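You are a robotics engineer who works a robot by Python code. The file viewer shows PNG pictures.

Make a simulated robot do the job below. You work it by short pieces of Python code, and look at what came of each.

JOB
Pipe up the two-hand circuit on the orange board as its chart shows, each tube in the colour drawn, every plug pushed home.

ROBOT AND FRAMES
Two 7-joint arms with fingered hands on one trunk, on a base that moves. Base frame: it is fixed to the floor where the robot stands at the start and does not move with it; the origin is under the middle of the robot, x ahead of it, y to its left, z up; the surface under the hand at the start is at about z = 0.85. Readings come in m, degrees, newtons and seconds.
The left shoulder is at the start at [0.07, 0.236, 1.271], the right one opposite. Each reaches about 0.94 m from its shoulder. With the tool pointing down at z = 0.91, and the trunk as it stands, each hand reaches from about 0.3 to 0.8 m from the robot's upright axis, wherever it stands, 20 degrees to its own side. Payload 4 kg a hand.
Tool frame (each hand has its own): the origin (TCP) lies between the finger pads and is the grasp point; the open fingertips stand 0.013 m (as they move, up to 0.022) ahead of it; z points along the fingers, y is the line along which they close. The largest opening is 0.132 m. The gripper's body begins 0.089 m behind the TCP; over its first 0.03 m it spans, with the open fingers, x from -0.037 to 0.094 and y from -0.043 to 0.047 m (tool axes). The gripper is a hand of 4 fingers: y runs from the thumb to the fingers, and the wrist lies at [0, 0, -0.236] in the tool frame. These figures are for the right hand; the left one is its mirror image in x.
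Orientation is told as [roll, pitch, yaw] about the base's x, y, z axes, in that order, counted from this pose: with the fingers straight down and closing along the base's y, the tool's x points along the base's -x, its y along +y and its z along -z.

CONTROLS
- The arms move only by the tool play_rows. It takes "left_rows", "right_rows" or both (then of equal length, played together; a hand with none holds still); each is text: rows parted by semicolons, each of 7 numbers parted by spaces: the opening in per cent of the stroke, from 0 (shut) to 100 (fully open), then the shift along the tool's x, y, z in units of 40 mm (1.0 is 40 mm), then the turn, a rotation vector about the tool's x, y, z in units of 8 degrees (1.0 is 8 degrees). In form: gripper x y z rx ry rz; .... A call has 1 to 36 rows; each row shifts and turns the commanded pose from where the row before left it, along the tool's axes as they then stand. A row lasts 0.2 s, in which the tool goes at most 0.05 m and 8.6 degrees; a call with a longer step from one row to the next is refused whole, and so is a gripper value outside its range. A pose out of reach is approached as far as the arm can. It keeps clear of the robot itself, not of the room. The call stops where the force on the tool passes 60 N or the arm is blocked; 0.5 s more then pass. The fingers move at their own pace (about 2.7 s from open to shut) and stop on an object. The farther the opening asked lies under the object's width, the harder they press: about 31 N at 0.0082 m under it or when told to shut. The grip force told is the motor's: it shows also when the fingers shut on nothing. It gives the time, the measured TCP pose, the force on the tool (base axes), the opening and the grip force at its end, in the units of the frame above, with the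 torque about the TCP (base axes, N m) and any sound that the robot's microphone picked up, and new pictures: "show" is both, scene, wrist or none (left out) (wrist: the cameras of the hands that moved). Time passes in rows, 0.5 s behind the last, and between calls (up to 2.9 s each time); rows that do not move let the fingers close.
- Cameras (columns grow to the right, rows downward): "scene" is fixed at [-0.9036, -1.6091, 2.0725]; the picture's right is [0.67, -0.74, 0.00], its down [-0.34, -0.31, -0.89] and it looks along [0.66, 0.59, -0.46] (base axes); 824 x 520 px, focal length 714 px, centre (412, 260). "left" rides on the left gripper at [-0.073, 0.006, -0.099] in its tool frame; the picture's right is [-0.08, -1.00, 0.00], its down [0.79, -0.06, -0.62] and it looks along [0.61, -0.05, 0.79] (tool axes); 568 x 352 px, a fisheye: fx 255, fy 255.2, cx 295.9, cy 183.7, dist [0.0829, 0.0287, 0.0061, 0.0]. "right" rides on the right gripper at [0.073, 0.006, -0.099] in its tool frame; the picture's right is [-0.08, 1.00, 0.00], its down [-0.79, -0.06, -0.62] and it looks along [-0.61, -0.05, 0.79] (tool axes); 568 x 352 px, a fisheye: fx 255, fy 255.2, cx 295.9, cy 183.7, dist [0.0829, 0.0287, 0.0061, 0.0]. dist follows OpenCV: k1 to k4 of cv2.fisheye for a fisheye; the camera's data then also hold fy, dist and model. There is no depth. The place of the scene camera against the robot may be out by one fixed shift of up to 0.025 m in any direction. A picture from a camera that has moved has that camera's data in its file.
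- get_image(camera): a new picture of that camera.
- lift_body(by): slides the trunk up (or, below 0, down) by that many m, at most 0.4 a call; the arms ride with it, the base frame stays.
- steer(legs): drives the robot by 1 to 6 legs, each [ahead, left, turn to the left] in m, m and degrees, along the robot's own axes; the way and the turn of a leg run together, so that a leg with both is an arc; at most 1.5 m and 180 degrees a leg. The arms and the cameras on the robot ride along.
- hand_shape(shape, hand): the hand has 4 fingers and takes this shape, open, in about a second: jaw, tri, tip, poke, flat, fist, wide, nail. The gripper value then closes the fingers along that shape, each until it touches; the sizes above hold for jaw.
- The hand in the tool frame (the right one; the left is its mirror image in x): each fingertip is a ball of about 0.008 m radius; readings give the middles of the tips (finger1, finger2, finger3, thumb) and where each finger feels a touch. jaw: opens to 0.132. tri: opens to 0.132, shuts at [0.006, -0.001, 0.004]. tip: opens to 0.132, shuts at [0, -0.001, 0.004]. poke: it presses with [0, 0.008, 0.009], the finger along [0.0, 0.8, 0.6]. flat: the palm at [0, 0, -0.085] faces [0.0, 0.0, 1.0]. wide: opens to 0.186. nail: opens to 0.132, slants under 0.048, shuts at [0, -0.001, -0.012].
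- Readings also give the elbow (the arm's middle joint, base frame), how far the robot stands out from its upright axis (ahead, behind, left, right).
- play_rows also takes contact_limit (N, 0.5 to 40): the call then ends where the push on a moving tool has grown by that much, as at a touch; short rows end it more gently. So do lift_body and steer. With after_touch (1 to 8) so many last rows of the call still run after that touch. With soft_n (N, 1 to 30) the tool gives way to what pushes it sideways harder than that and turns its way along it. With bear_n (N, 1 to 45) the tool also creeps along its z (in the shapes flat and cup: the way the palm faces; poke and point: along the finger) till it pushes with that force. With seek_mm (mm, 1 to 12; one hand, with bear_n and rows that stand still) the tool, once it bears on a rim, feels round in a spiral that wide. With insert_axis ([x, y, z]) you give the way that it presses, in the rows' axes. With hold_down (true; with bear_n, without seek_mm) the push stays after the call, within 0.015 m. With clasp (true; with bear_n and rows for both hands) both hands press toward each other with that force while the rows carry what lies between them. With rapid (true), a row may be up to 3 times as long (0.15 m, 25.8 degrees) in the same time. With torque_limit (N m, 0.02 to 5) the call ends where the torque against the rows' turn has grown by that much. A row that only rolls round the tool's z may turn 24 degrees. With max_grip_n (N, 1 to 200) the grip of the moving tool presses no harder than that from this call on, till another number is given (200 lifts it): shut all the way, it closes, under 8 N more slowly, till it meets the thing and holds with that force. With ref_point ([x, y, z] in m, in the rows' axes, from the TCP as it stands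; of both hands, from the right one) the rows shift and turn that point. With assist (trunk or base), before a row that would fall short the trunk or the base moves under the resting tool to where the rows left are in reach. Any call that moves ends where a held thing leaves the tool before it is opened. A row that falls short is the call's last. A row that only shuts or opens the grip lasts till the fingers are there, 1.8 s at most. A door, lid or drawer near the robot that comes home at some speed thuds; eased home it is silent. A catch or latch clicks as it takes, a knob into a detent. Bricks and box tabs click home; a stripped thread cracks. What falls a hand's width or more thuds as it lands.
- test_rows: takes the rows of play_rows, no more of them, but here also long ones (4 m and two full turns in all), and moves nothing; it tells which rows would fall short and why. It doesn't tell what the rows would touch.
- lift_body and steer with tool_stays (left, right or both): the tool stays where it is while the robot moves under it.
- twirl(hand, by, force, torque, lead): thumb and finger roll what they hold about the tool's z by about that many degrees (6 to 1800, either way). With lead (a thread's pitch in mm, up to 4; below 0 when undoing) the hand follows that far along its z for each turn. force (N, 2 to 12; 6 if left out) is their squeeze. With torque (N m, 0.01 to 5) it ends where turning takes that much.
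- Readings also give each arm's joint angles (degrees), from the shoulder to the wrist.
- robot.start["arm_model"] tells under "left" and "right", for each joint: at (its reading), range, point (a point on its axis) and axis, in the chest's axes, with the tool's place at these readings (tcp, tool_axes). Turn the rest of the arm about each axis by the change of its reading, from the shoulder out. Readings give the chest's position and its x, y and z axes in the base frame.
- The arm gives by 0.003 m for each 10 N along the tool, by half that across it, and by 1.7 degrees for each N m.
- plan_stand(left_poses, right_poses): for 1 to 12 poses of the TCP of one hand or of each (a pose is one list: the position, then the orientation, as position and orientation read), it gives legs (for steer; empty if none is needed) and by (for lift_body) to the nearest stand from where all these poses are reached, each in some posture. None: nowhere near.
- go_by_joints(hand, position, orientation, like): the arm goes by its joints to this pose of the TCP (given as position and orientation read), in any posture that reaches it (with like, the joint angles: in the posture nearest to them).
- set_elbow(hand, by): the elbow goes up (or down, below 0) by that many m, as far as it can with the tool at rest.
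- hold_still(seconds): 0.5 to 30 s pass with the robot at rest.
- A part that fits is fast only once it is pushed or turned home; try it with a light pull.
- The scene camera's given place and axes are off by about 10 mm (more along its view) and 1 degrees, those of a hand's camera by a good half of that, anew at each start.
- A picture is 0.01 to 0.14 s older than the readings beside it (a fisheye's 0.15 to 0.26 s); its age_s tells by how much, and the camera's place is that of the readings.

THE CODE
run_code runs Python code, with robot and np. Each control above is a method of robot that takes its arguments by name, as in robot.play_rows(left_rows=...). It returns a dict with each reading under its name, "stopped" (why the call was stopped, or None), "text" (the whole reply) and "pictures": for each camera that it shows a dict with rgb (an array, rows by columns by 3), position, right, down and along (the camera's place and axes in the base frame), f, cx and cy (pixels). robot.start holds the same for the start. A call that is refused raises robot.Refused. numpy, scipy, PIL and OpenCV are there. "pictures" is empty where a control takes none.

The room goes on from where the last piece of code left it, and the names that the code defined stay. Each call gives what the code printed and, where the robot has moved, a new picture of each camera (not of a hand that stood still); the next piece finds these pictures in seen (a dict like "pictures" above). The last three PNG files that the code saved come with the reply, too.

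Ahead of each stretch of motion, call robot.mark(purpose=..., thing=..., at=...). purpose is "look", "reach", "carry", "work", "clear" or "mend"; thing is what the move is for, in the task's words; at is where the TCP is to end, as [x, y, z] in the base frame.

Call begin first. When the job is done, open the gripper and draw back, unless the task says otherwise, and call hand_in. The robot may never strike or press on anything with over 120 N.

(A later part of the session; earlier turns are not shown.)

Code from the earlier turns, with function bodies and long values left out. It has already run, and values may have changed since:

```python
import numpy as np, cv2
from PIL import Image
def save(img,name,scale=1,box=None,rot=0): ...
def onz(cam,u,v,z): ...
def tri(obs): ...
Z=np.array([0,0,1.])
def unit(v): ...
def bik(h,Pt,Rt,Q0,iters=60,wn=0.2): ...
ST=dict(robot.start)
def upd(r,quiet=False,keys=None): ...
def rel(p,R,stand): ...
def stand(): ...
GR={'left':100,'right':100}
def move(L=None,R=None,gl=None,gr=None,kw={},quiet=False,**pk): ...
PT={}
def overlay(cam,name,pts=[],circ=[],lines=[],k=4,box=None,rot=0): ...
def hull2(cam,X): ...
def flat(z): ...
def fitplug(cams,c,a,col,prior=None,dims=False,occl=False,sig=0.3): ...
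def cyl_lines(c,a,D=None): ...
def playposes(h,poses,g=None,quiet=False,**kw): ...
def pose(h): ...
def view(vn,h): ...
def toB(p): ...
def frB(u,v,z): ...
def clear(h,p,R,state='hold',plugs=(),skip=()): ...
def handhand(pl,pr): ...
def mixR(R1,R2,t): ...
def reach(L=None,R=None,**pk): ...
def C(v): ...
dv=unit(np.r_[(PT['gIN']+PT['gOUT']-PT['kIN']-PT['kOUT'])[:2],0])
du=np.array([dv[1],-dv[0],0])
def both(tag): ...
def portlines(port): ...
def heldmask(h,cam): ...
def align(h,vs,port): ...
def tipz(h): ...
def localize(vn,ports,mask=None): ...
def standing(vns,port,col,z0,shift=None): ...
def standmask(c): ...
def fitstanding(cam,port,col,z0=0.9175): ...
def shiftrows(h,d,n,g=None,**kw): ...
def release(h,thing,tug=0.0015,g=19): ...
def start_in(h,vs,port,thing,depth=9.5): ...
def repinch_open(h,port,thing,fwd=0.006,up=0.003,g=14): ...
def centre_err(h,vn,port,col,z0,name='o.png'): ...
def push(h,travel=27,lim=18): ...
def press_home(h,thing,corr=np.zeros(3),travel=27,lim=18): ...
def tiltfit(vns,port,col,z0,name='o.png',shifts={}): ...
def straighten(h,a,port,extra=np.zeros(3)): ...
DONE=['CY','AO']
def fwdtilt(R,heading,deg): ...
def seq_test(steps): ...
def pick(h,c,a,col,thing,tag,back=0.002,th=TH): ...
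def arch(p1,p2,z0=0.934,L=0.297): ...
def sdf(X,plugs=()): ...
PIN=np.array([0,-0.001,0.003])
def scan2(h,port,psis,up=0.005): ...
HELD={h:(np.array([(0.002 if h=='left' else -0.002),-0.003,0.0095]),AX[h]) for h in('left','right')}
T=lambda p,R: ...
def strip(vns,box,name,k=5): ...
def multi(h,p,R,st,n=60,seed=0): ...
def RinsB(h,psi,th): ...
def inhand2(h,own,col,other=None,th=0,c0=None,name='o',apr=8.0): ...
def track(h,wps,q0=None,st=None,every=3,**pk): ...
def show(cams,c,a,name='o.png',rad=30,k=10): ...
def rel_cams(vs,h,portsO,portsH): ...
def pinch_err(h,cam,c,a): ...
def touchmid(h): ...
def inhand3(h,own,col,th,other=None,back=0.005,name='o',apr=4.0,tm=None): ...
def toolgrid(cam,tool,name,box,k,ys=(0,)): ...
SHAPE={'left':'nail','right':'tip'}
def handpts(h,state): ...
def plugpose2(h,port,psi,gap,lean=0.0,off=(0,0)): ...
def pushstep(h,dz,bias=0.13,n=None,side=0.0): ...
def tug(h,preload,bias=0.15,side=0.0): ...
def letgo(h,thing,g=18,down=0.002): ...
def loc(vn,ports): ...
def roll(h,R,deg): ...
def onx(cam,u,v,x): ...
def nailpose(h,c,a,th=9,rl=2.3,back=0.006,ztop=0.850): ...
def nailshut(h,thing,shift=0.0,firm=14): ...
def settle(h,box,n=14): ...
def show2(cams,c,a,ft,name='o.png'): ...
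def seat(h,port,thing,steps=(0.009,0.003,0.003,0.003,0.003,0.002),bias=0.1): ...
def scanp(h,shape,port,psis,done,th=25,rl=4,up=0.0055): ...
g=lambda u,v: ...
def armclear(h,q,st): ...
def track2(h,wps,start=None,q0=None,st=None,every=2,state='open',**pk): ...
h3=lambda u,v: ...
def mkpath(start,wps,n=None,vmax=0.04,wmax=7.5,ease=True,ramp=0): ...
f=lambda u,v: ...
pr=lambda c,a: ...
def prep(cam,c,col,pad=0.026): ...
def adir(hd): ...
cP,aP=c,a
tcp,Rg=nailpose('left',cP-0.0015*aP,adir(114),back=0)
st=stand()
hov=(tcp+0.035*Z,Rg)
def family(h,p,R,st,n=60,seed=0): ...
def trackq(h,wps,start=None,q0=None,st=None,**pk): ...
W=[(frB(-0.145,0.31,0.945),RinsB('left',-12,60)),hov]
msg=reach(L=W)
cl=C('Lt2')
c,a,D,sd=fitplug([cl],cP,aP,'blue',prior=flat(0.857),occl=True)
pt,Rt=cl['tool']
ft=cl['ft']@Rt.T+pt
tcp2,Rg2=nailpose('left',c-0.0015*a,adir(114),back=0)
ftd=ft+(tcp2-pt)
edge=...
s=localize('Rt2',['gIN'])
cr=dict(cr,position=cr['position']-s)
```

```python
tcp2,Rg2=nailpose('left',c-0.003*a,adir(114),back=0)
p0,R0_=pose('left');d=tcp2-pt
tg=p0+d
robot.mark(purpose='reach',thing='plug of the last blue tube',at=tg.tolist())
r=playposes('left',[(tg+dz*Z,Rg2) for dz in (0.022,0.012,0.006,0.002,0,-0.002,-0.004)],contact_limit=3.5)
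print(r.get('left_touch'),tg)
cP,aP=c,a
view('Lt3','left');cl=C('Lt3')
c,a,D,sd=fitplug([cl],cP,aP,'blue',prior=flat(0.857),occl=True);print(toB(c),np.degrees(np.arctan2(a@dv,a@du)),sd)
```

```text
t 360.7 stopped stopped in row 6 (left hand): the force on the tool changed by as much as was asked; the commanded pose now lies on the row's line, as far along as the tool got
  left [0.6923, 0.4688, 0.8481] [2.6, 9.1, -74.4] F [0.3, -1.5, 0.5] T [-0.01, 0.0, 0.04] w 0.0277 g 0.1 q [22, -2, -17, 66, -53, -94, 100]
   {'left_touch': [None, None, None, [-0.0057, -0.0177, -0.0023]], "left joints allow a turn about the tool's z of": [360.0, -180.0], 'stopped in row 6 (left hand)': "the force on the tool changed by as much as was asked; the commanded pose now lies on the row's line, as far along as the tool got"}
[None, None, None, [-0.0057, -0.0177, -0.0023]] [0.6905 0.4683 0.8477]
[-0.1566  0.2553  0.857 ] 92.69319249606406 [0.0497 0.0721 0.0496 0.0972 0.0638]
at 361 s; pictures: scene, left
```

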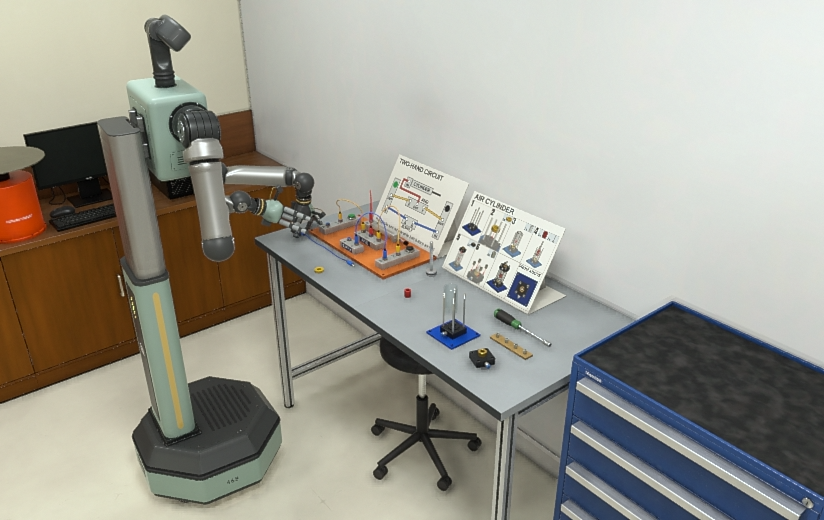

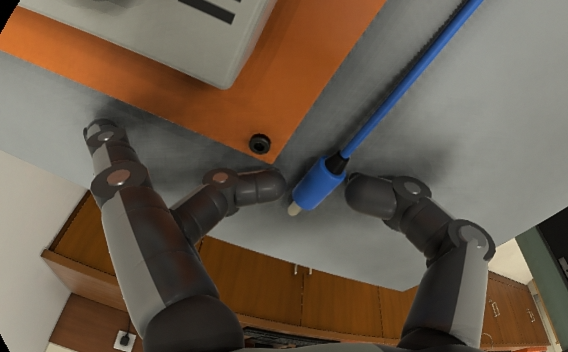

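```python
p0,R0_=pose('left');p1=p0+0.0013*Z
robot.mark(purpose='work',thing='plug of the last blue tube, slid clear of the board',at=(p1-0.03*du).tolist())
r=playposes('left',[(p1-s*du,R0_) for s in (0.002,0.007,0.013,0.02,0.026,0.03)],contact_limit=4)
print(r.get('left_touch'))
view('Lt4','left');cl=C('Lt4');pt,Rt=cl['tool'];ft=cl['ft']@Rt.T+pt
c,a,D,sd=fitplug([cl],c-0.024*du,adir(105),'blue',prior=flat(0.857),occl=True);print(toB(c),np.degrees(np.arctan2(a@dv,a@du)),sd)
show2([cl],c,a,ft)
```

```text
t 362.5 stopped None
  left [0.6616, 0.4723, 0.8504] [2.7, 9.1, -74.4] F [-0.2, -0.4, -0.4] T [0.0, 0.02, 0.01] w 0.0277 g 0.0 q [17, -2, -16, 73, -54, -98, 100]
   {"left joints allow a turn about the tool's z of": [300.0, -180.0]}
None
[-0.1775  0.2519  0.857 ] 102.50417496199378 [0.0332 0.0658 0.0492 0.0702 0.0641]
at 363 s; pictures: scene, left, o.png
```

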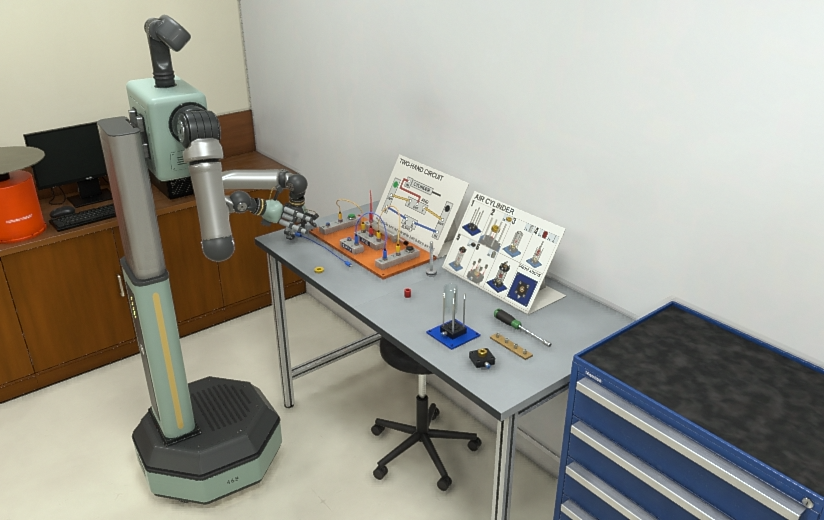

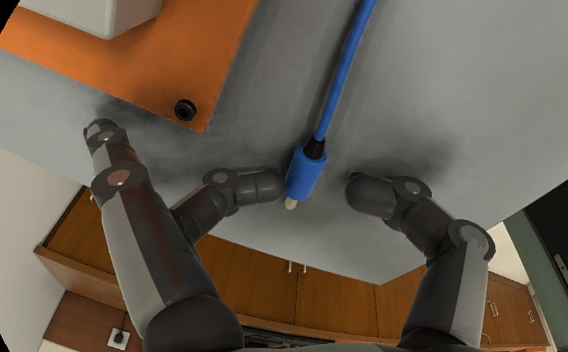

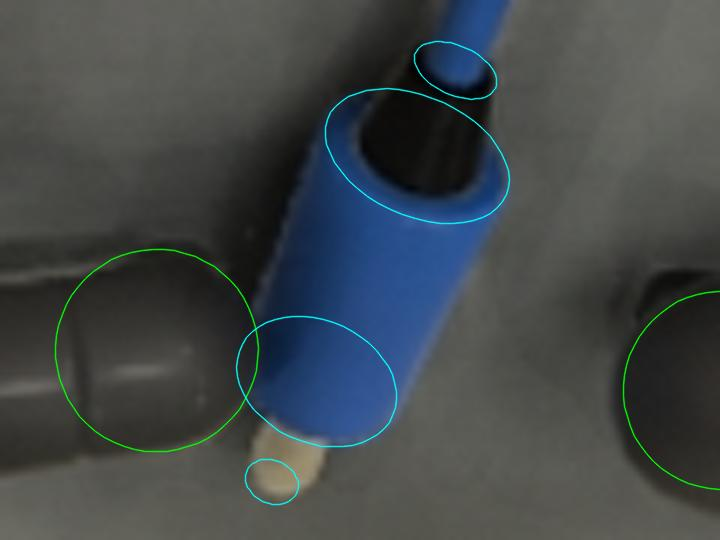

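```python
p0,R0_=pose('left');dirn=unit(-du-0.22*dv)
r=playposes('left',[(p0+s*dirn-0.0005*Z,R0_) for s in (0.005,0.011,0.017,0.021)],contact_limit=4)
print(r.get('left_touch'))
view('Lt5','left');cl=C('Lt5');pt,Rt=cl['tool'];ft=cl['ft']@Rt.T+pt
c,a,D,sd=fitplug([cl],c+0.021*dirn,adir(110),'blue',prior=flat(0.857),occl=True);print(toB(c),np.degrees(np.arctan2(a@dv,a@du)),sd)
ct=Rt.T@(c-pt);at=Rt.T@a;print(ct*1000,np.degrees(np.arcsin(at[1])))
overlay(cl,'o.png',[],[(t,0.008) for t in ft],cyl_lines(c,a),box=(60,40,420,240),k=4)
```

```text
t 364.0 stopped None
  left [0.6391, 0.4715, 0.8484] [2.7, 9.2, -74.4] F [-0.5, 0.0, 0.4] T [0.02, 0.03, 0.01] w 0.0277 g 0.1 q [14, -3, -16, 77, -55, -99, 101]
   {"left joints allow a turn about the tool's z of": [290.0, -180.0]}
None
[-0.1979  0.2464  0.857 ] 112.60383556422573 [0.032  0.0644 0.0491 0.0624 0.061 ]
[-7.2736  6.303  -9.4204] 1.6941276253080102
at 364 s; pictures: scene, left, o.png
```

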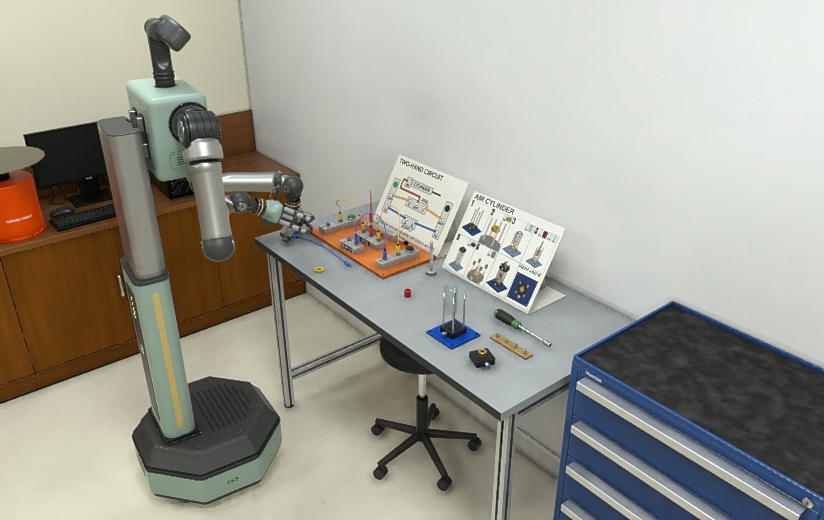

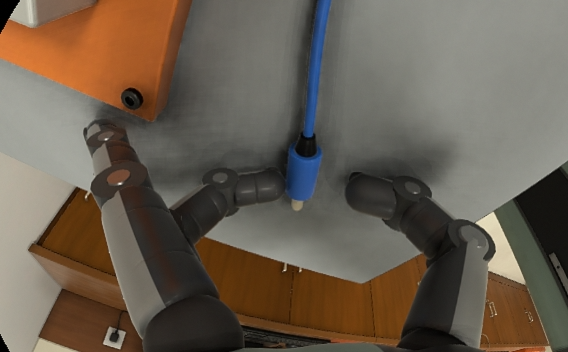

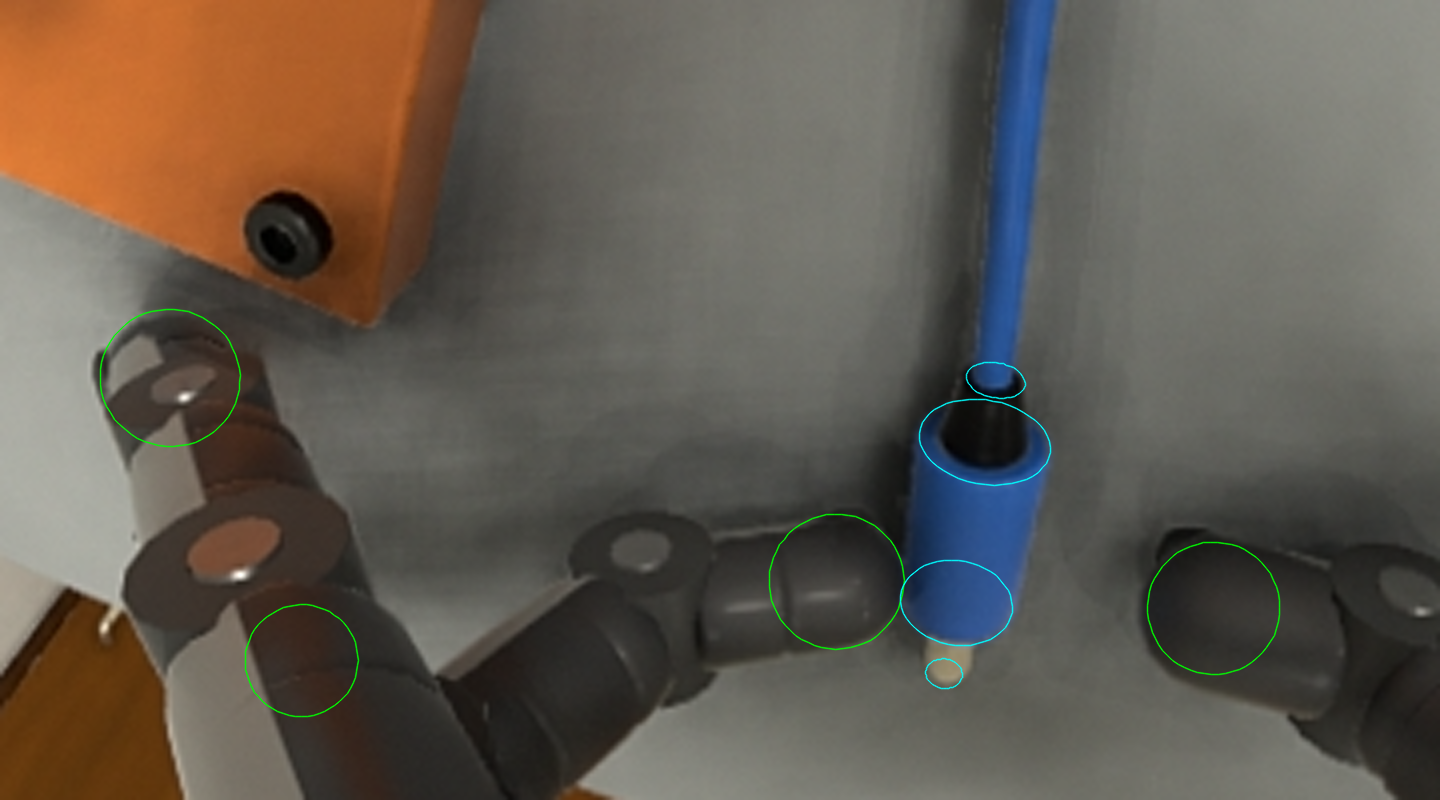

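```python
print('corner',toB(onz(cl,60+368/4-0.4,40+325/4-0.4,0.8645)),'spare',toB(ft[0]),toB(ft[2]))
for hd in (113,115,117):
    for back in (0.001,0.003,0.005):
        tcp2,Rg2=nailpose('left',c-back*a,adir(hd),back=0);sp=tcp2+Rg2@cl['ft'][0];print(hd,back,toB(sp),clear('left',tcp2,Rg2,'open',DONE,skip=('table',))[0])
```

```text
corner [-0.1304  0.2469  0.8645] spare [-0.1049  0.2709  0.8606] [-0.1259  0.3119  0.8659]
113 0.001 [-0.0936  0.2649  0.8592] (-0.4, 'board', 'sp+1')
113 0.003 [-0.0928  0.2631  0.8592] (-2.0, 'board', 'sp+1')
113 0.005 [-0.092   0.2612  0.8592] (-3.6, 'board', 'sp+1')
115 0.001 [-0.0943  0.2685  0.8592] (2.5, 'board', 'sp+1')
115 0.003 [-0.0935  0.2667  0.8592] (1.0, 'board', 'sp+1')
115 0.005 [-0.0928  0.2648  0.8592] (-0.7, 'board', 'sp+1')
117 0.001 [-0.0952  0.2721  0.8592] (5.3, 'board', 'sp+1')
117 0.003 [-0.0944  0.2703  0.8592] (3.7, 'board', 'sp+1')
117 0.005 [-0.0936  0.2684  0.8592] (2.2, 'board', 'sp+1')
at 364 s; pictures: none, as the robot has not moved
```

```python
tcp2,Rg2=nailpose('left',c-0.003*a,adir(115),back=0)
p0,R0_=pose('left');tg=p0+(tcp2-pt);tg[2]=p0[2];print(tg-p0)
y=R0_[:,1];d=tg-p0;dy=(d@y)*y
robot.mark(purpose='reach',thing='plug of the last blue tube',at=tg.tolist())
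r=playposes('left',[(p0+0.6*dy+0.25*(d-dy)+0.0005*Z,R0_),(tg+0.0005*Z,Rg2),(tg-0.0015*Z,Rg2),(tg-0.003*Z,Rg2),(tg-0.0045*Z,Rg2)],contact_limit=3.5)
print(r.get('left_touch'))
view('Lt6','left');cl=C('Lt6');pt,Rt=cl['tool'];ft=cl['ft']@Rt.T+pt
c,a,D,sd=fitplug([cl],c,a,'blue',prior=flat(0.857),occl=True);print(toB(c),np.degrees(np.arctan2(a@dv,a@du)),sd)
ct=Rt.T@(c-pt);at=Rt.T@a;print(ct*1000,np.degrees(np.arcsin(at[1])),cl['ft'])
overlay(cl,'o.png',[],[(t,0.008) for t in ft],cyl_lines(c,a),box=(60,40,420,240),k=4)
```

```text
[ 0.0106 -0.0072  0.    ]
t 366.0 stopped stopped in row 5 (left hand): the force on the tool changed by as much as was asked; the commanded pose now lies on the row's line, as far along as the tool got
  left [0.6498, 0.464, 0.8491] [2.1, 8.9, -73.9] F [0.4, 0.0, -0.8] T [-0.02, 0.01, 0.02] w 0.0278 g 0.0 q [16, -3, -16, 74, -53, -98, 101]
   {'left_touch': [None, None, None, [-0.0058, -0.017, -0.0031]], "left joints allow a turn about the tool's z of": [300.0, -180.0], 'stopped in row 5 (left hand)': "the force on the tool changed by as much as was asked; the commanded pose now lies on the row's line, as far along as the tool got"}
[None, None, None, [-0.0058, -0.017, -0.0031]]
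[-0.1986  0.2488  0.857 ] 112.20080339836444 [0.0549 0.0745 0.0494 0.1    0.0718]
[ 4.957  -1.5743 -7.0954] 2.6095268360370216 [[-0.0231  0.1012 -0.0112]
 [ 0.0008  0.0214 -0.0109]
 [ 0.0231  0.0992 -0.0092]
 [ 0.0003 -0.024  -0.012 ]]
at 366 s; pictures: scene, left, o.png
```

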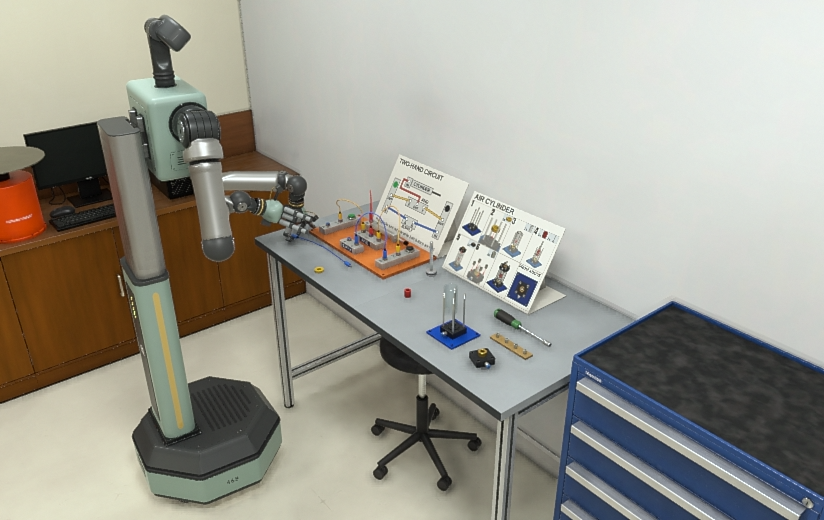

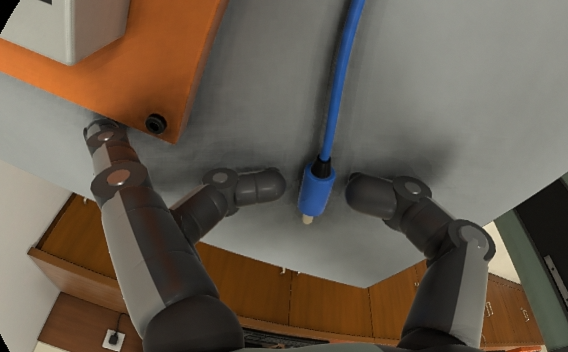

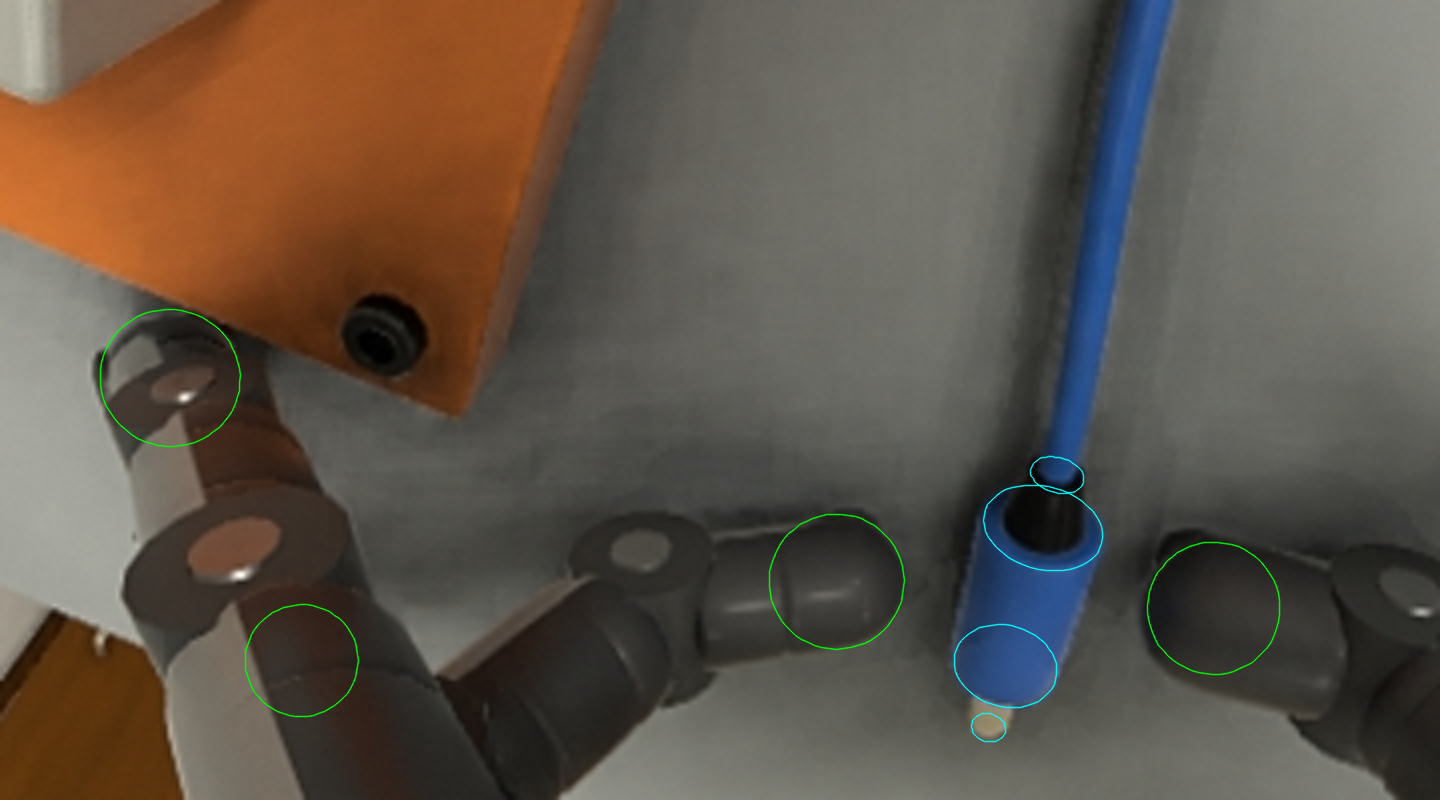

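```python
ok=nailshut('left','last blue tube')
print(ok,ST['left_touch'],ST['left_force'])
view('Lt7','left')
if ok: HELD['left']=inhand3('left','Lt7','blue',10,back=0.004)
```

```text
t 368.1 stopped None
  left [0.6501, 0.4641, 0.849] [2.8, 8.8, -73.8] F [1.0, 0.9, 3.5] T [0.03, -0.34, 0.01] w 0.0096 g 4.7 q [16, -3, -17, 74, -53, -98, 101]
   {'left_mean force': [1.44, 0.16, 3.09], 'left_touch': [[-0.0233, 0.0967, -0.0009], [0.0001, 0.005, -0.0109], None, [-0.0012, -0.0088, -0.0104]], 'right_mean force': [0.32, -0.27, -0.08], "left joints allow a turn about the tool's z of": [300.0, -180.0]}
[None, [0.0003, 0.0057, -0.0114], None, [-0.0009, -0.0089, -0.0101]] [[-0.0229, 0.092, -0.0026], [0.0001, 0.0105, -0.0118], [0.0224, 0.0914, -0.0032], [0.0011, -0.0153, -0.0132]]
t 370.1 stopped None
  left [0.6498, 0.4623, 0.8758] [2.3, 8.5, -73.9] F [-1.2, 0.9, -0.9] T [-0.04, 0.01, 0.02] w 0.0078 g 14.9 q [14, -6, -12, 79, -54, -104, 98]
   {'left_touch': [None, [0.0001, 0.0049, -0.0112], None, [-0.0007, -0.0089, -0.0106]], "left joints allow a turn about the tool's z of": [20.0, -170.0]}
[[-0.0227, 0.0868, -0.0002], [0.0004, 0.0101, -0.0107], [0.024, 0.0837, 0.0006], [0.0011, -0.0153, -0.0132]]
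True [None, [0.0001, 0.0049, -0.0112], None, [-0.0007, -0.0089, -0.0106]] [-1.2, 0.9, -0.9]
left c [  2.1  -2.4 -10.5] below pinch 2.4 pitch 11.3 side 1.3 tip [29.6 -1.8 -5. ]
at 370 s; pictures: scene, left, o.png
```

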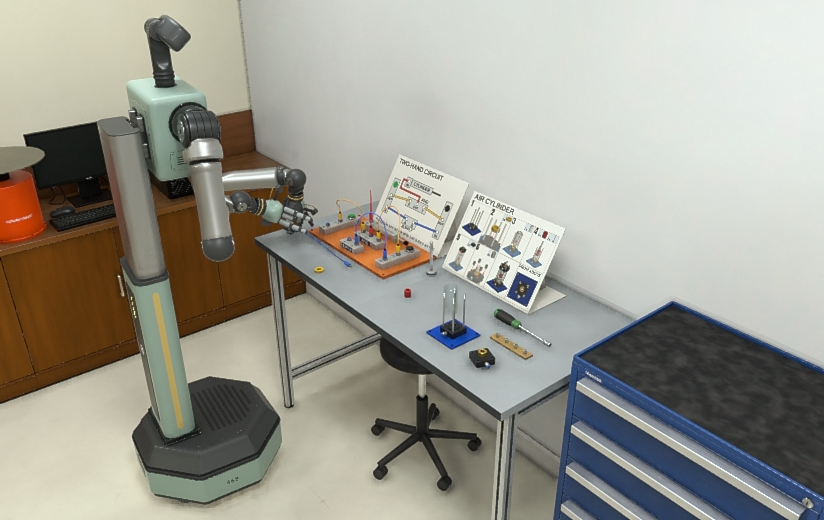

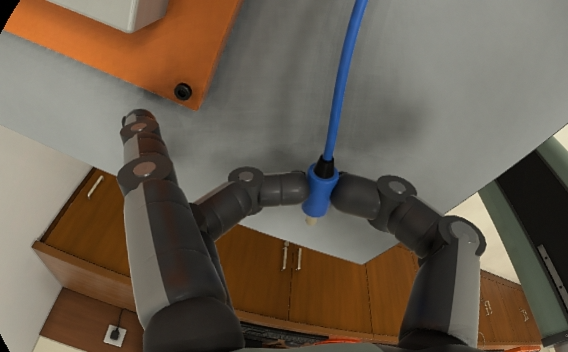

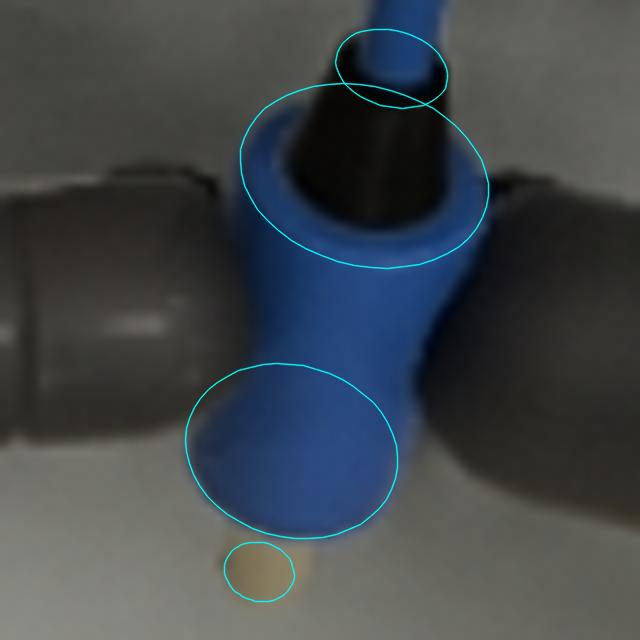

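```python
p0,R0_=pose('left');Rh=RinsB('left',-48,23);ph=frB(-0.16,0.15,1.185)
W1=[(frB(-0.19,0.228,0.96),mixR(R0_,Rh,0.3)),(frB(-0.175,0.185,1.06),mixR(R0_,Rh,0.7)),(frB(-0.163,0.155,1.11),Rh)]
q=track2('left',W1+[(ph,Rh)],state='hold',every=2)
for p_,R_ in mkpath(pose('left'),W1+[(ph,Rh)])[::2]: print(handhand((p_,R_),pose('right')),end=' ')
print(reach(L=W1+[(ph,Rh)]))
view('Rt7','right');save(C('Rt7'),'o.png') if False else Image.fromarray(cv2.resize(C('Rt7')['rgb'],None,fx=2,fy=2)).save('o.png')
```

```text
0 [12, -7, -10, 83, -53, -103, 95] 0.0 (128, 'yelarch') (16.3, 'board', 'sp+1')
   2 [4, -12, -2, 100, -50, -100, 86] 0.0 (191, 'yelarch') (63.1, 'G', 'sp+1')
   4 [-4, -15, -5, 113, -14, -93, 53] 0.0 (243, 'yelarch') (79.0, 'yelarch', 'sp+1')
   6 [4, -15, -20, 115, 84, -92, -25] 0.001 (277, 'yelarch') (79.6, 'yelarch', 'sp+1')
   7 [4, -15, -20, 119, 84, -95, -23] 0.0244 (286, 'table') (85.9, 'yelarch', 'sp+1')
   8 [4, -15, -21, 122, 84, -97, -21] 0.0526 (290, 'table') (92.4, 'yelarch', 'sp+1')
   9 [5, -15, -21, 125, 84, -98, -18] 0.0847 (292, 'table') (90.7, 'yelarch', 'sp-1')
   10 [5, -15, -22, 128, 84, -99, -16] 0.1151 (293, 'table') (90.0, 'yelarch', 'sp-1')
   11 [6, -15, -23, 130, 84, -99, -13] 0.1175 (292, 'table') (101.4, 'yelarch', 'sp-1')
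   12 [8, -15, -25, 132, 84, -98, -10] 0.0894 (288, 'table') (129.9, 'yelarch', 'sp-1')
   13 [9, -15, -26, 133, 84, -97, -9] 0.0728 (285, 'table') (148.7, 'yelarch', 'sp-1')
(95, 'body', 'th') (88, 'th', 'th') (67, 'th', 'th') (62, 'th', 'th') (70, 'th', 'th') (82, 'th', 'th') (93, 'th', 'cam') left hand would fall short: row 7, 8, 9, 10, 11, 12 (row 7: the arm would meet the robot's body; short by 0.017 m and 5.0 degrees; another posture of the arm reaches the last pose; with assist the robot looks for a place from which the rows are in reach)
at 370 s; pictures: scene, o.png
```

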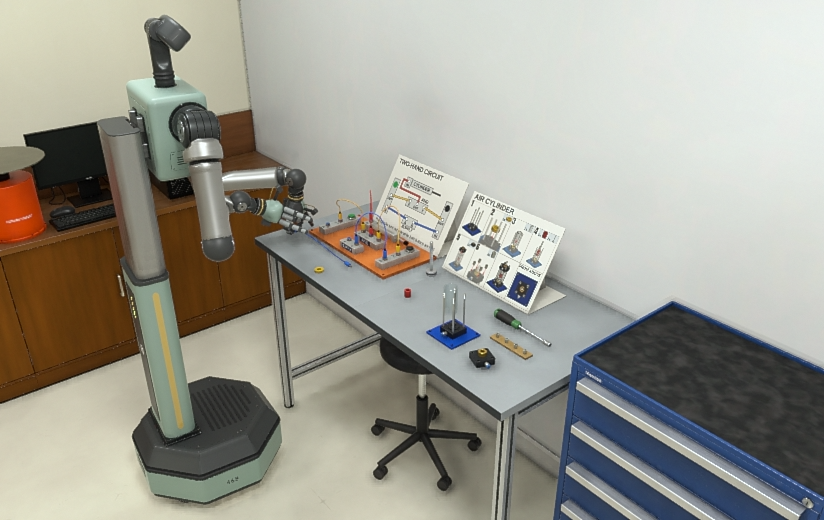

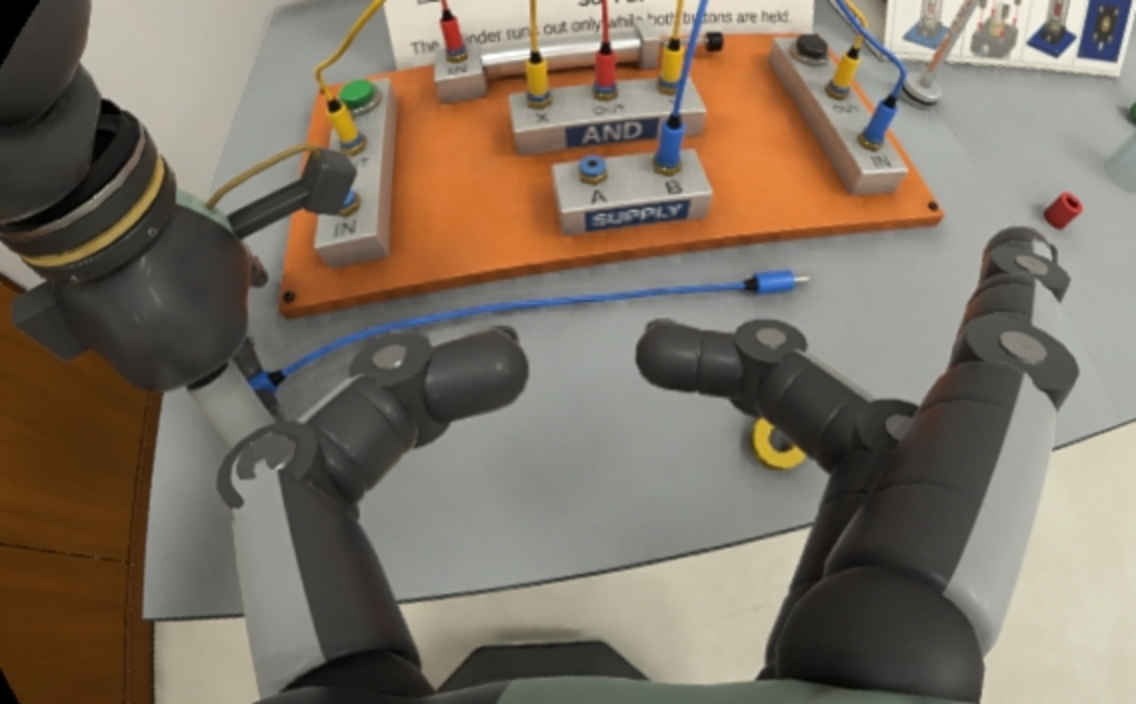

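```python
def trackq2(h,wps,start=None,q0=None,st=None,**pk):
    q=np.array(ST[h+'_joint angles'] if q0 is None else q0,float);st=st or stand();path=mkpath(start or pose(h),wps,**pk);Qs=[];ee=0;mm=99
    for p,R in path:
        pr,Rr=rel(p,R,st);Q,err,mg,pts=bik(h,pr[None],Rr[None],q[None],iters=8,wn=0.05);q=Q[0];Qs.append(q);ee=max(ee,err[0]);mm=min(mm,mg[0])
    return np.array(Qs),mm,ee
res=[]
for ps1,pt1,(u1,v1,z1) in [(-45,50,(-0.19,0.245,0.92)),(-35,55,(-0.19,0.25,0.92)),(-55,50,(-0.19,0.245,0.92)),(-50,40,(-0.19,0.24,0.94)),(-40,45,(-0.18,0.25,0.94)),(-30,50,(-0.18,0.26,0.93))]:
  for ps2,pt2,(u2,v2,z2) in [(-48,25,(-0.175,0.21,1.03)),(-42,25,(-0.175,0.23,1.03)),(-55,22,(-0.175,0.2,1.03))]:
    W=[(frB(u1,v1,z1),RinsB('left',ps1,pt1)),(frB(u2,v2,z2),RinsB('left',ps2,pt2)),(frB(-0.163,0.165,1.11),Rh),(ph,Rh)]
    Qs,mm,ee=trackq2('left',W);print(ps1,pt1,ps2,pt2,'mg',round(mm),'err',round(ee,4),'j2min',round(Qs[:,1].min()),'dq',round(np.abs(np.diff(Qs,axis=0)).max()),Qs[-1].round().astype(int).tolist(),len(Qs))
```

```text
-45 50 -48 25 mg 10 err 0.0 j2min -5 dq 9 [1, 4, -7, 129, -58, -49, 129] 16
-45 50 -42 25 mg 10 err 0.0 j2min -5 dq 9 [1, 5, -8, 129, -57, -49, 130] 16
-45 50 -55 22 mg 9 err 0.0 j2min -6 dq 9 [1, 3, -7, 129, -58, -49, 129] 17
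-35 55 -48 25 mg 10 err 0.0 j2min -5 dq 9 [3, 13, -14, 130, -50, -47, 133] 17
-35 55 -42 25 mg 10 err 0.0 j2min -5 dq 8 [4, 15, -15, 130, -48, -47, 134] 17
-35 55 -55 22 mg 10 err 0.0 j2min -5 dq 9 [3, 11, -12, 130, -52, -48, 132] 18
-55 50 -48 25 mg 7 err 0.0 j2min -8 dq 10 [0, -3, -3, 129, -63, -51, 126] 16
-55 50 -42 25 mg 5 err 0.0 j2min -10 dq 10 [0, -2, -3, 129, -63, -51, 127] 16
-55 50 -55 22 mg 7 err 0.0 j2min -8 dq 10 [0, -4, -2, 129, -64, -51, 126] 16
-50 40 -48 25 mg 9 err 0.0 j2min -6 dq 10 [1, 0, -5, 129, -61, -50, 128] 16
-50 40 -42 25 mg 9 err 0.0 j2min -6 dq 10 [1, 1, -5, 129, -60, -50, 128] 16
-50 40 -55 22 mg 9 err 0.0 j2min -6 dq 10 [0, 0, -4, 129, -61, -50, 127] 16
-40 45 -48 25 mg 10 err 0.0 j2min -5 dq 9 [2, 7, -9, 130, -55, -49, 131] 16
-40 45 -42 25 mg 10 err 0.0 j2min -5 dq 9 [2, 8, -10, 130, -54, -48, 131] 16
-40 45 -55 22 mg 10 err 0.0 j2min -5 dq 9 [2, 6, -9, 129, -56, -49, 130] 17
-30 50 -48 25 mg 10 err 0.0 j2min -5 dq 9 [5, 18, -17, 130, -46, -46, 135] 18
-30 50 -42 25 mg 10 err 0.0 j2min -5 dq 9 [6, 19, -19, 130, -45, -46, 136] 18
-30 50 -55 22 mg 10 err 0.0 j2min -5 dq 10 [5, 17, -17, 130, -47, -46, 135] 18
at 370 s; pictures: none, as the robot has not moved
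```

```python
W1=[(frB(-0.19,0.25,0.925),RinsB('left',-35,55)),(frB(-0.175,0.225,1.03),RinsB('left',-42,25)),(frB(-0.163,0.165,1.11),Rh)]
q=track2('left',W1+[(ph,Rh)],state='hold',every=3)
R5=RinsB('left',-33,11);T5=(np.r_[PT['gIN'][:2],0.915]+0.011*R5[:,2],R5)
q=track2('left',[(T5[0]+0.1*Z,mixR(Rh,R5,0.8)),T5],start=(ph,Rh),q0=q,state='hold',every=3)
print(min(handhand((p_,R_),pose('right')) for p_,R_ in mkpath(pose('left'),W1)))
msg=reach(L=W1+[(ph,Rh)]);print(msg)
if msg.startswith('every'):
    robot.mark(purpose='carry',thing='last blue tube, lifted so its other plug hangs',at=ph.tolist())
    r=move(L=W1,n=18,ramp=2);print([l for l in r['text'].split('\n') if 'lean' in l])
    vs=both('t8')
    im=np.hstack([cv2.resize(C(vs[h])['rgb'],None,fx=1.7,fy=1.7) for h in ('left','right')]);Image.fromarray(im).save('w.png')
```

```text
0 [12, -5, -12, 81, -52, -101, 98] 0.0 (121, 'yelarch') (6.8, 'board', 'sp+1')
   3 [2, 0, -9, 97, -48, -84, 103] 0.0 (187, 'yelarch') (29.6, 'table', 'sp-1')
   6 [-8, 9, -13, 109, -35, -65, 110] 0.0 (216, 'table') (46.7, 'table', 'sp-1')
   9 [-15, 15, -11, 116, -29, -42, 108] 0.0 (220, 'table') (95.5, 'table', 'sp-1')
   12 [-14, 15, -11, 121, -31, -32, 109] 0.0 (254, 'table') (111.3, 'yelarch', 'sp-1')
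   15 [1, 13, -15, 128, -45, -45, 128] 0.0 (299, 'table') (132.3, 'yelarch', 'sp-1')
   16 [4, 14, -14, 130, -49, -47, 134] 0.0 (301, 'table') (148.7, 'yelarch', 'sp-1')
   0 [2, 13, -14, 127, -44, -45, 127] 0.0 (296, 'table') (136.2, 'yelarch', 'sp-1')
   3 [-3, 10, -13, 108, -24, -26, 103] 0.0 (231, 'table') (62.2, 'yelarch', 'th')
   6 [-3, 6, -16, 88, -13, -4, 93] 0.0 (119, 'table') (26.0, 'yelarch', 'mid')
   8 [-1, 5, -18, 75, -10, 7, 91] 0.0 (56, 'table') (7.1, 'gIN', 'mid')
(75, 'th', 'th')
every row is in reach
t 374.4 stopped None
  left [0.6678, 0.3793, 1.1102] [0.6, -66.6, -57.6] F [-0.4, 0.3, -0.8] T [0.03, -0.03, -0.01] w 0.0077 g 14.1 q [-6, 15, -14, 125, -37, -38, 117]
   {'left_touch': [None, [0.0003, 0.0054, -0.0111], None, [0.0004, -0.0085, -0.0115]], "left joints allow a turn about the tool's z of": [310.0, -60.0]}
   err left [-1.3  0.1  0.2] mm 0.5 deg
[]
at 374 s; pictures: scene, left, w.png
```

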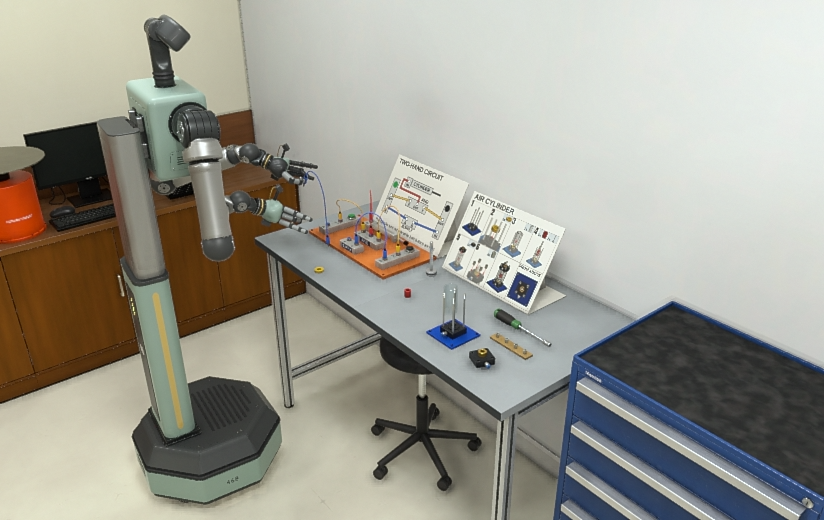

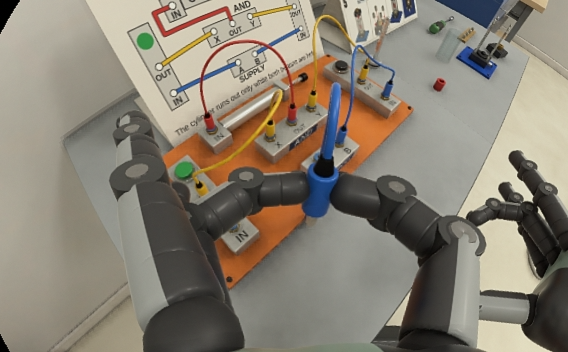

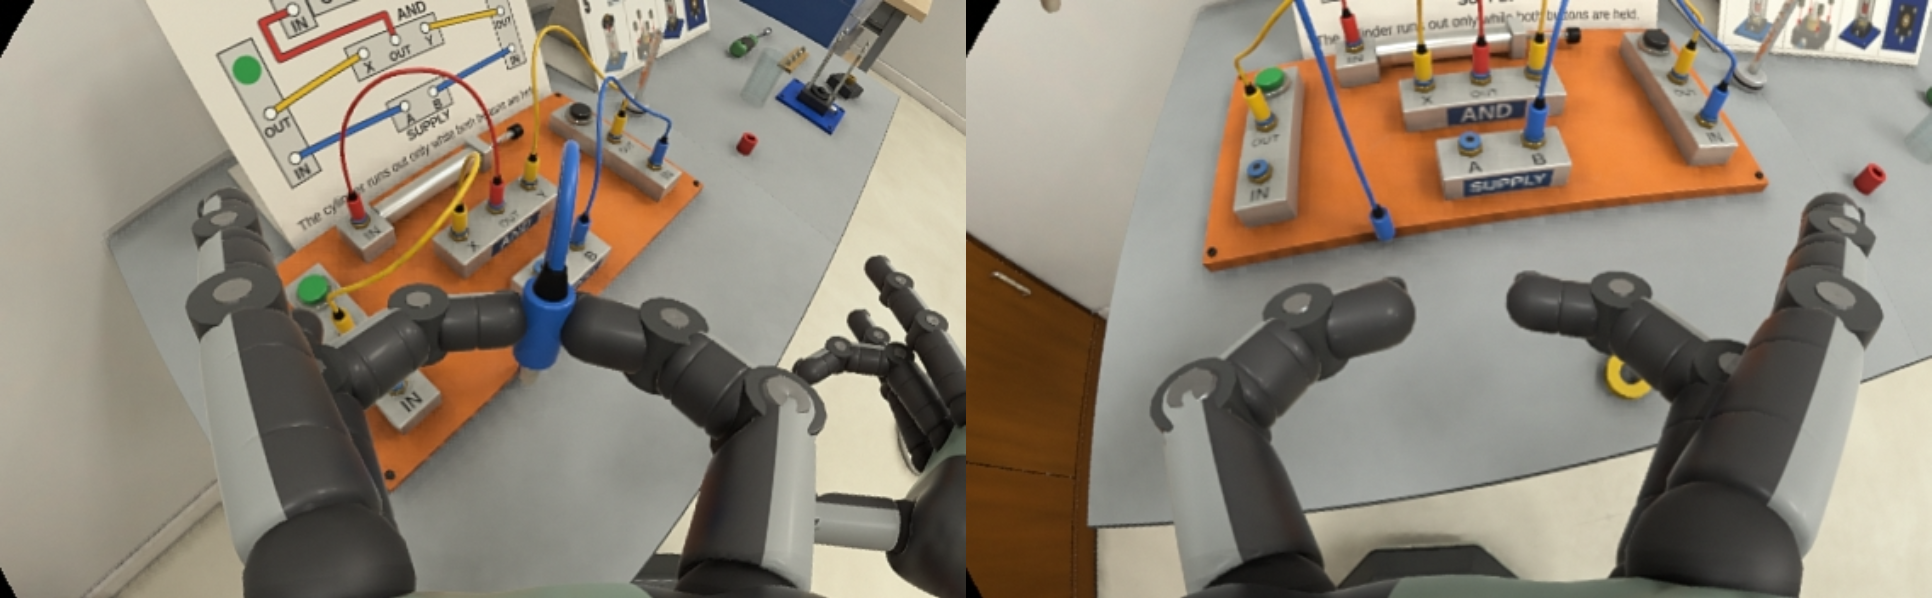

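```python
r=move(L=[(ph,Rh)],n=10,ramp=5)
robot.mark(purpose='reach',thing='hanging plug of the last blue tube',at=frB(-0.135,0.115,0.935).tolist())
r=upd(robot.hand_shape(shape='tip',hand='right'),keys=['right']);SHAPE['right']='tip';GR['right']=100
vs=both('t9')
im=np.hstack([cv2.resize(C(vs[h])['rgb'],None,fx=1.7,fy=1.7) for h in ('left','right')]);Image.fromarray(im).save('w.png')
```

```text
t 376.6 stopped None
  left [0.6729, 0.3655, 1.1855] [-0.4, -67.0, -56.6] F [0.7, 0.3, -0.4] T [0.02, 0.01, -0.02] w 0.0077 g 14.1 q [4, 15, -14, 130, -49, -47, 135]
   {'left_touch': [None, [0.0004, 0.0051, -0.0113], None, [0.0, -0.0092, -0.0114]], "left joints allow a turn about the tool's z of": [330.0, -40.0]}
   err left [3.2 1.6 0.5] mm 0.2 deg
t 378.0 stopped None
  right [0.5491, 0.2929, 1.0207] [7.6, 62.8, 169.7] F [0.3, -0.2, 0.2] T [-0.01, -0.02, 0.0] w 0.1319 g 0.2 q [-6, 23, -70, 122, 80, -31, 77]
   {'left_touch': [None, [-0.0004, 0.0046, -0.0094], None, [-0.0005, -0.0085, -0.0111]]}
at 379 s; pictures: scene, right, left, w.png
```

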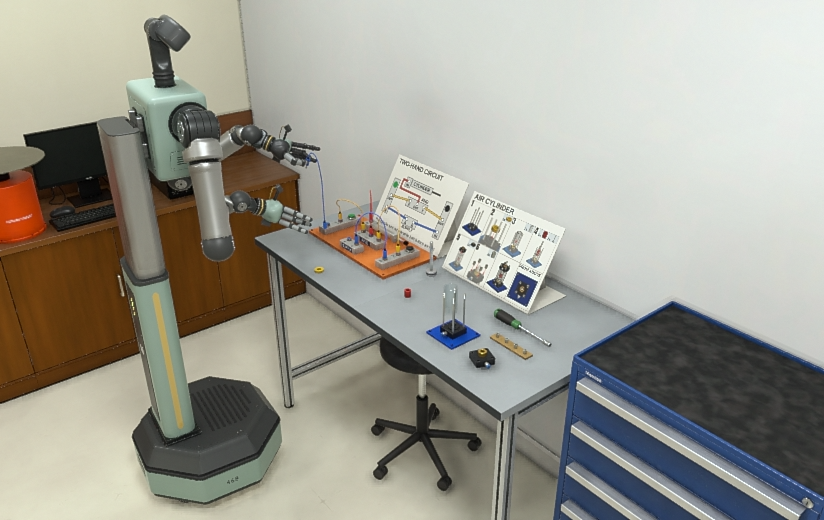

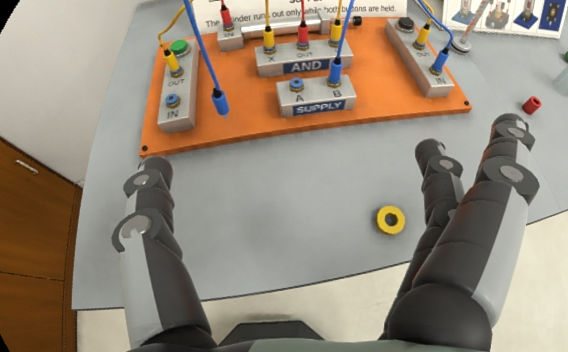

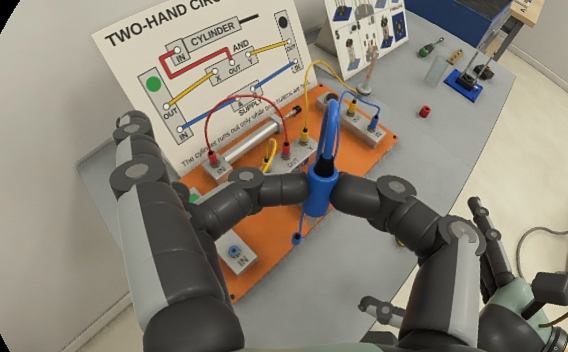

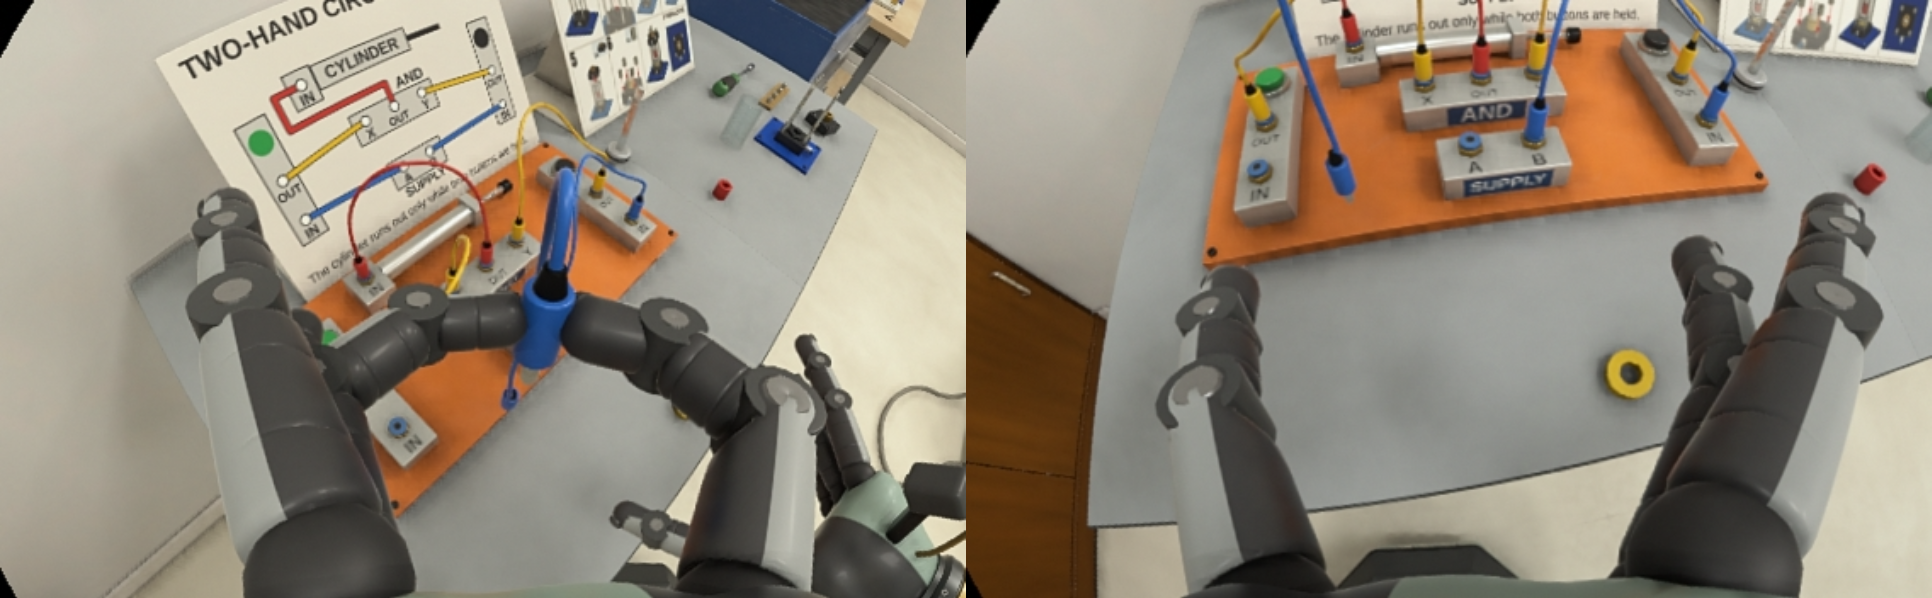

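```python
cr,cl=rel_cams(vs,'right',['gIN'],['gIN','A'])
g=lambda u,v:(u/1.7-0.2,v/1.7-0.2)
p,res=tri([(cl,*g(510,394)),(cr,*g(1338-966,158))]);print(p,toB(p),res)
c,a,D,sd=fitplug([cr,cl],p-0.016*Z,-Z,'blue',prior=lambda c,a:a[:2]/0.15,occl=True);print(c,toB(c),a,sd)
show([cr,cl],c,a,'o.png',rad=25,k=10)
cH,aH=c,a
for psi in (-10,-15,-20):
    Rg=roll('right',RinsB('right',psi,27),3.5);pg=cH+0.0055*Z-Rg@PIN;fw=unit(np.r_[Rg[:2,2],0])
    Qs,mm,ee=trackq2('right',[(pg-0.03*fw+0.005*Z,Rg),(pg,Rg)])
    print(psi,clear('right',pg,Rg,'open',DONE)[:2],handhand(pose('left'),(pg,Rg)),Qs[-1].round().astype(int).tolist(),round(mm))
```

```text
port shifts {'gIN': [0.7, -2.5]}
port shifts {'gIN': [-0.2, -1.6], 'A': [-0.6, -0.1]}
[0.6867 0.3217 0.9518] [-0.1365  0.111   0.9518] [[-0.3, 1.4], [1.4, -1.5]]
[0.6855 0.3249 0.9391] [-0.1382  0.114   0.9391] [ 0.0733  0.0003 -0.9973] [0.1176 0.0538 0.1703 0.1866 0.1835]
-10 [(62.9, 'G', 'th'), (69.5, 'SUP', 'sp-1')] (101, 'th', 'cam') [5, 7, -60, 89, 61, -32, 94] 7
-15 [(62.3, 'G', 'th'), (69.8, 'board', 'th')] (100, 'th', 'cam') [4, 2, -58, 86, 66, -30, 92] 6
-20 [(61.6, 'G', 'th'), (69.8, 'board', 'th')] (100, 'th', 'cam') [4, -3, -56, 82, 70, -27, 90] 6
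at 379 s; pictures: o.png
```

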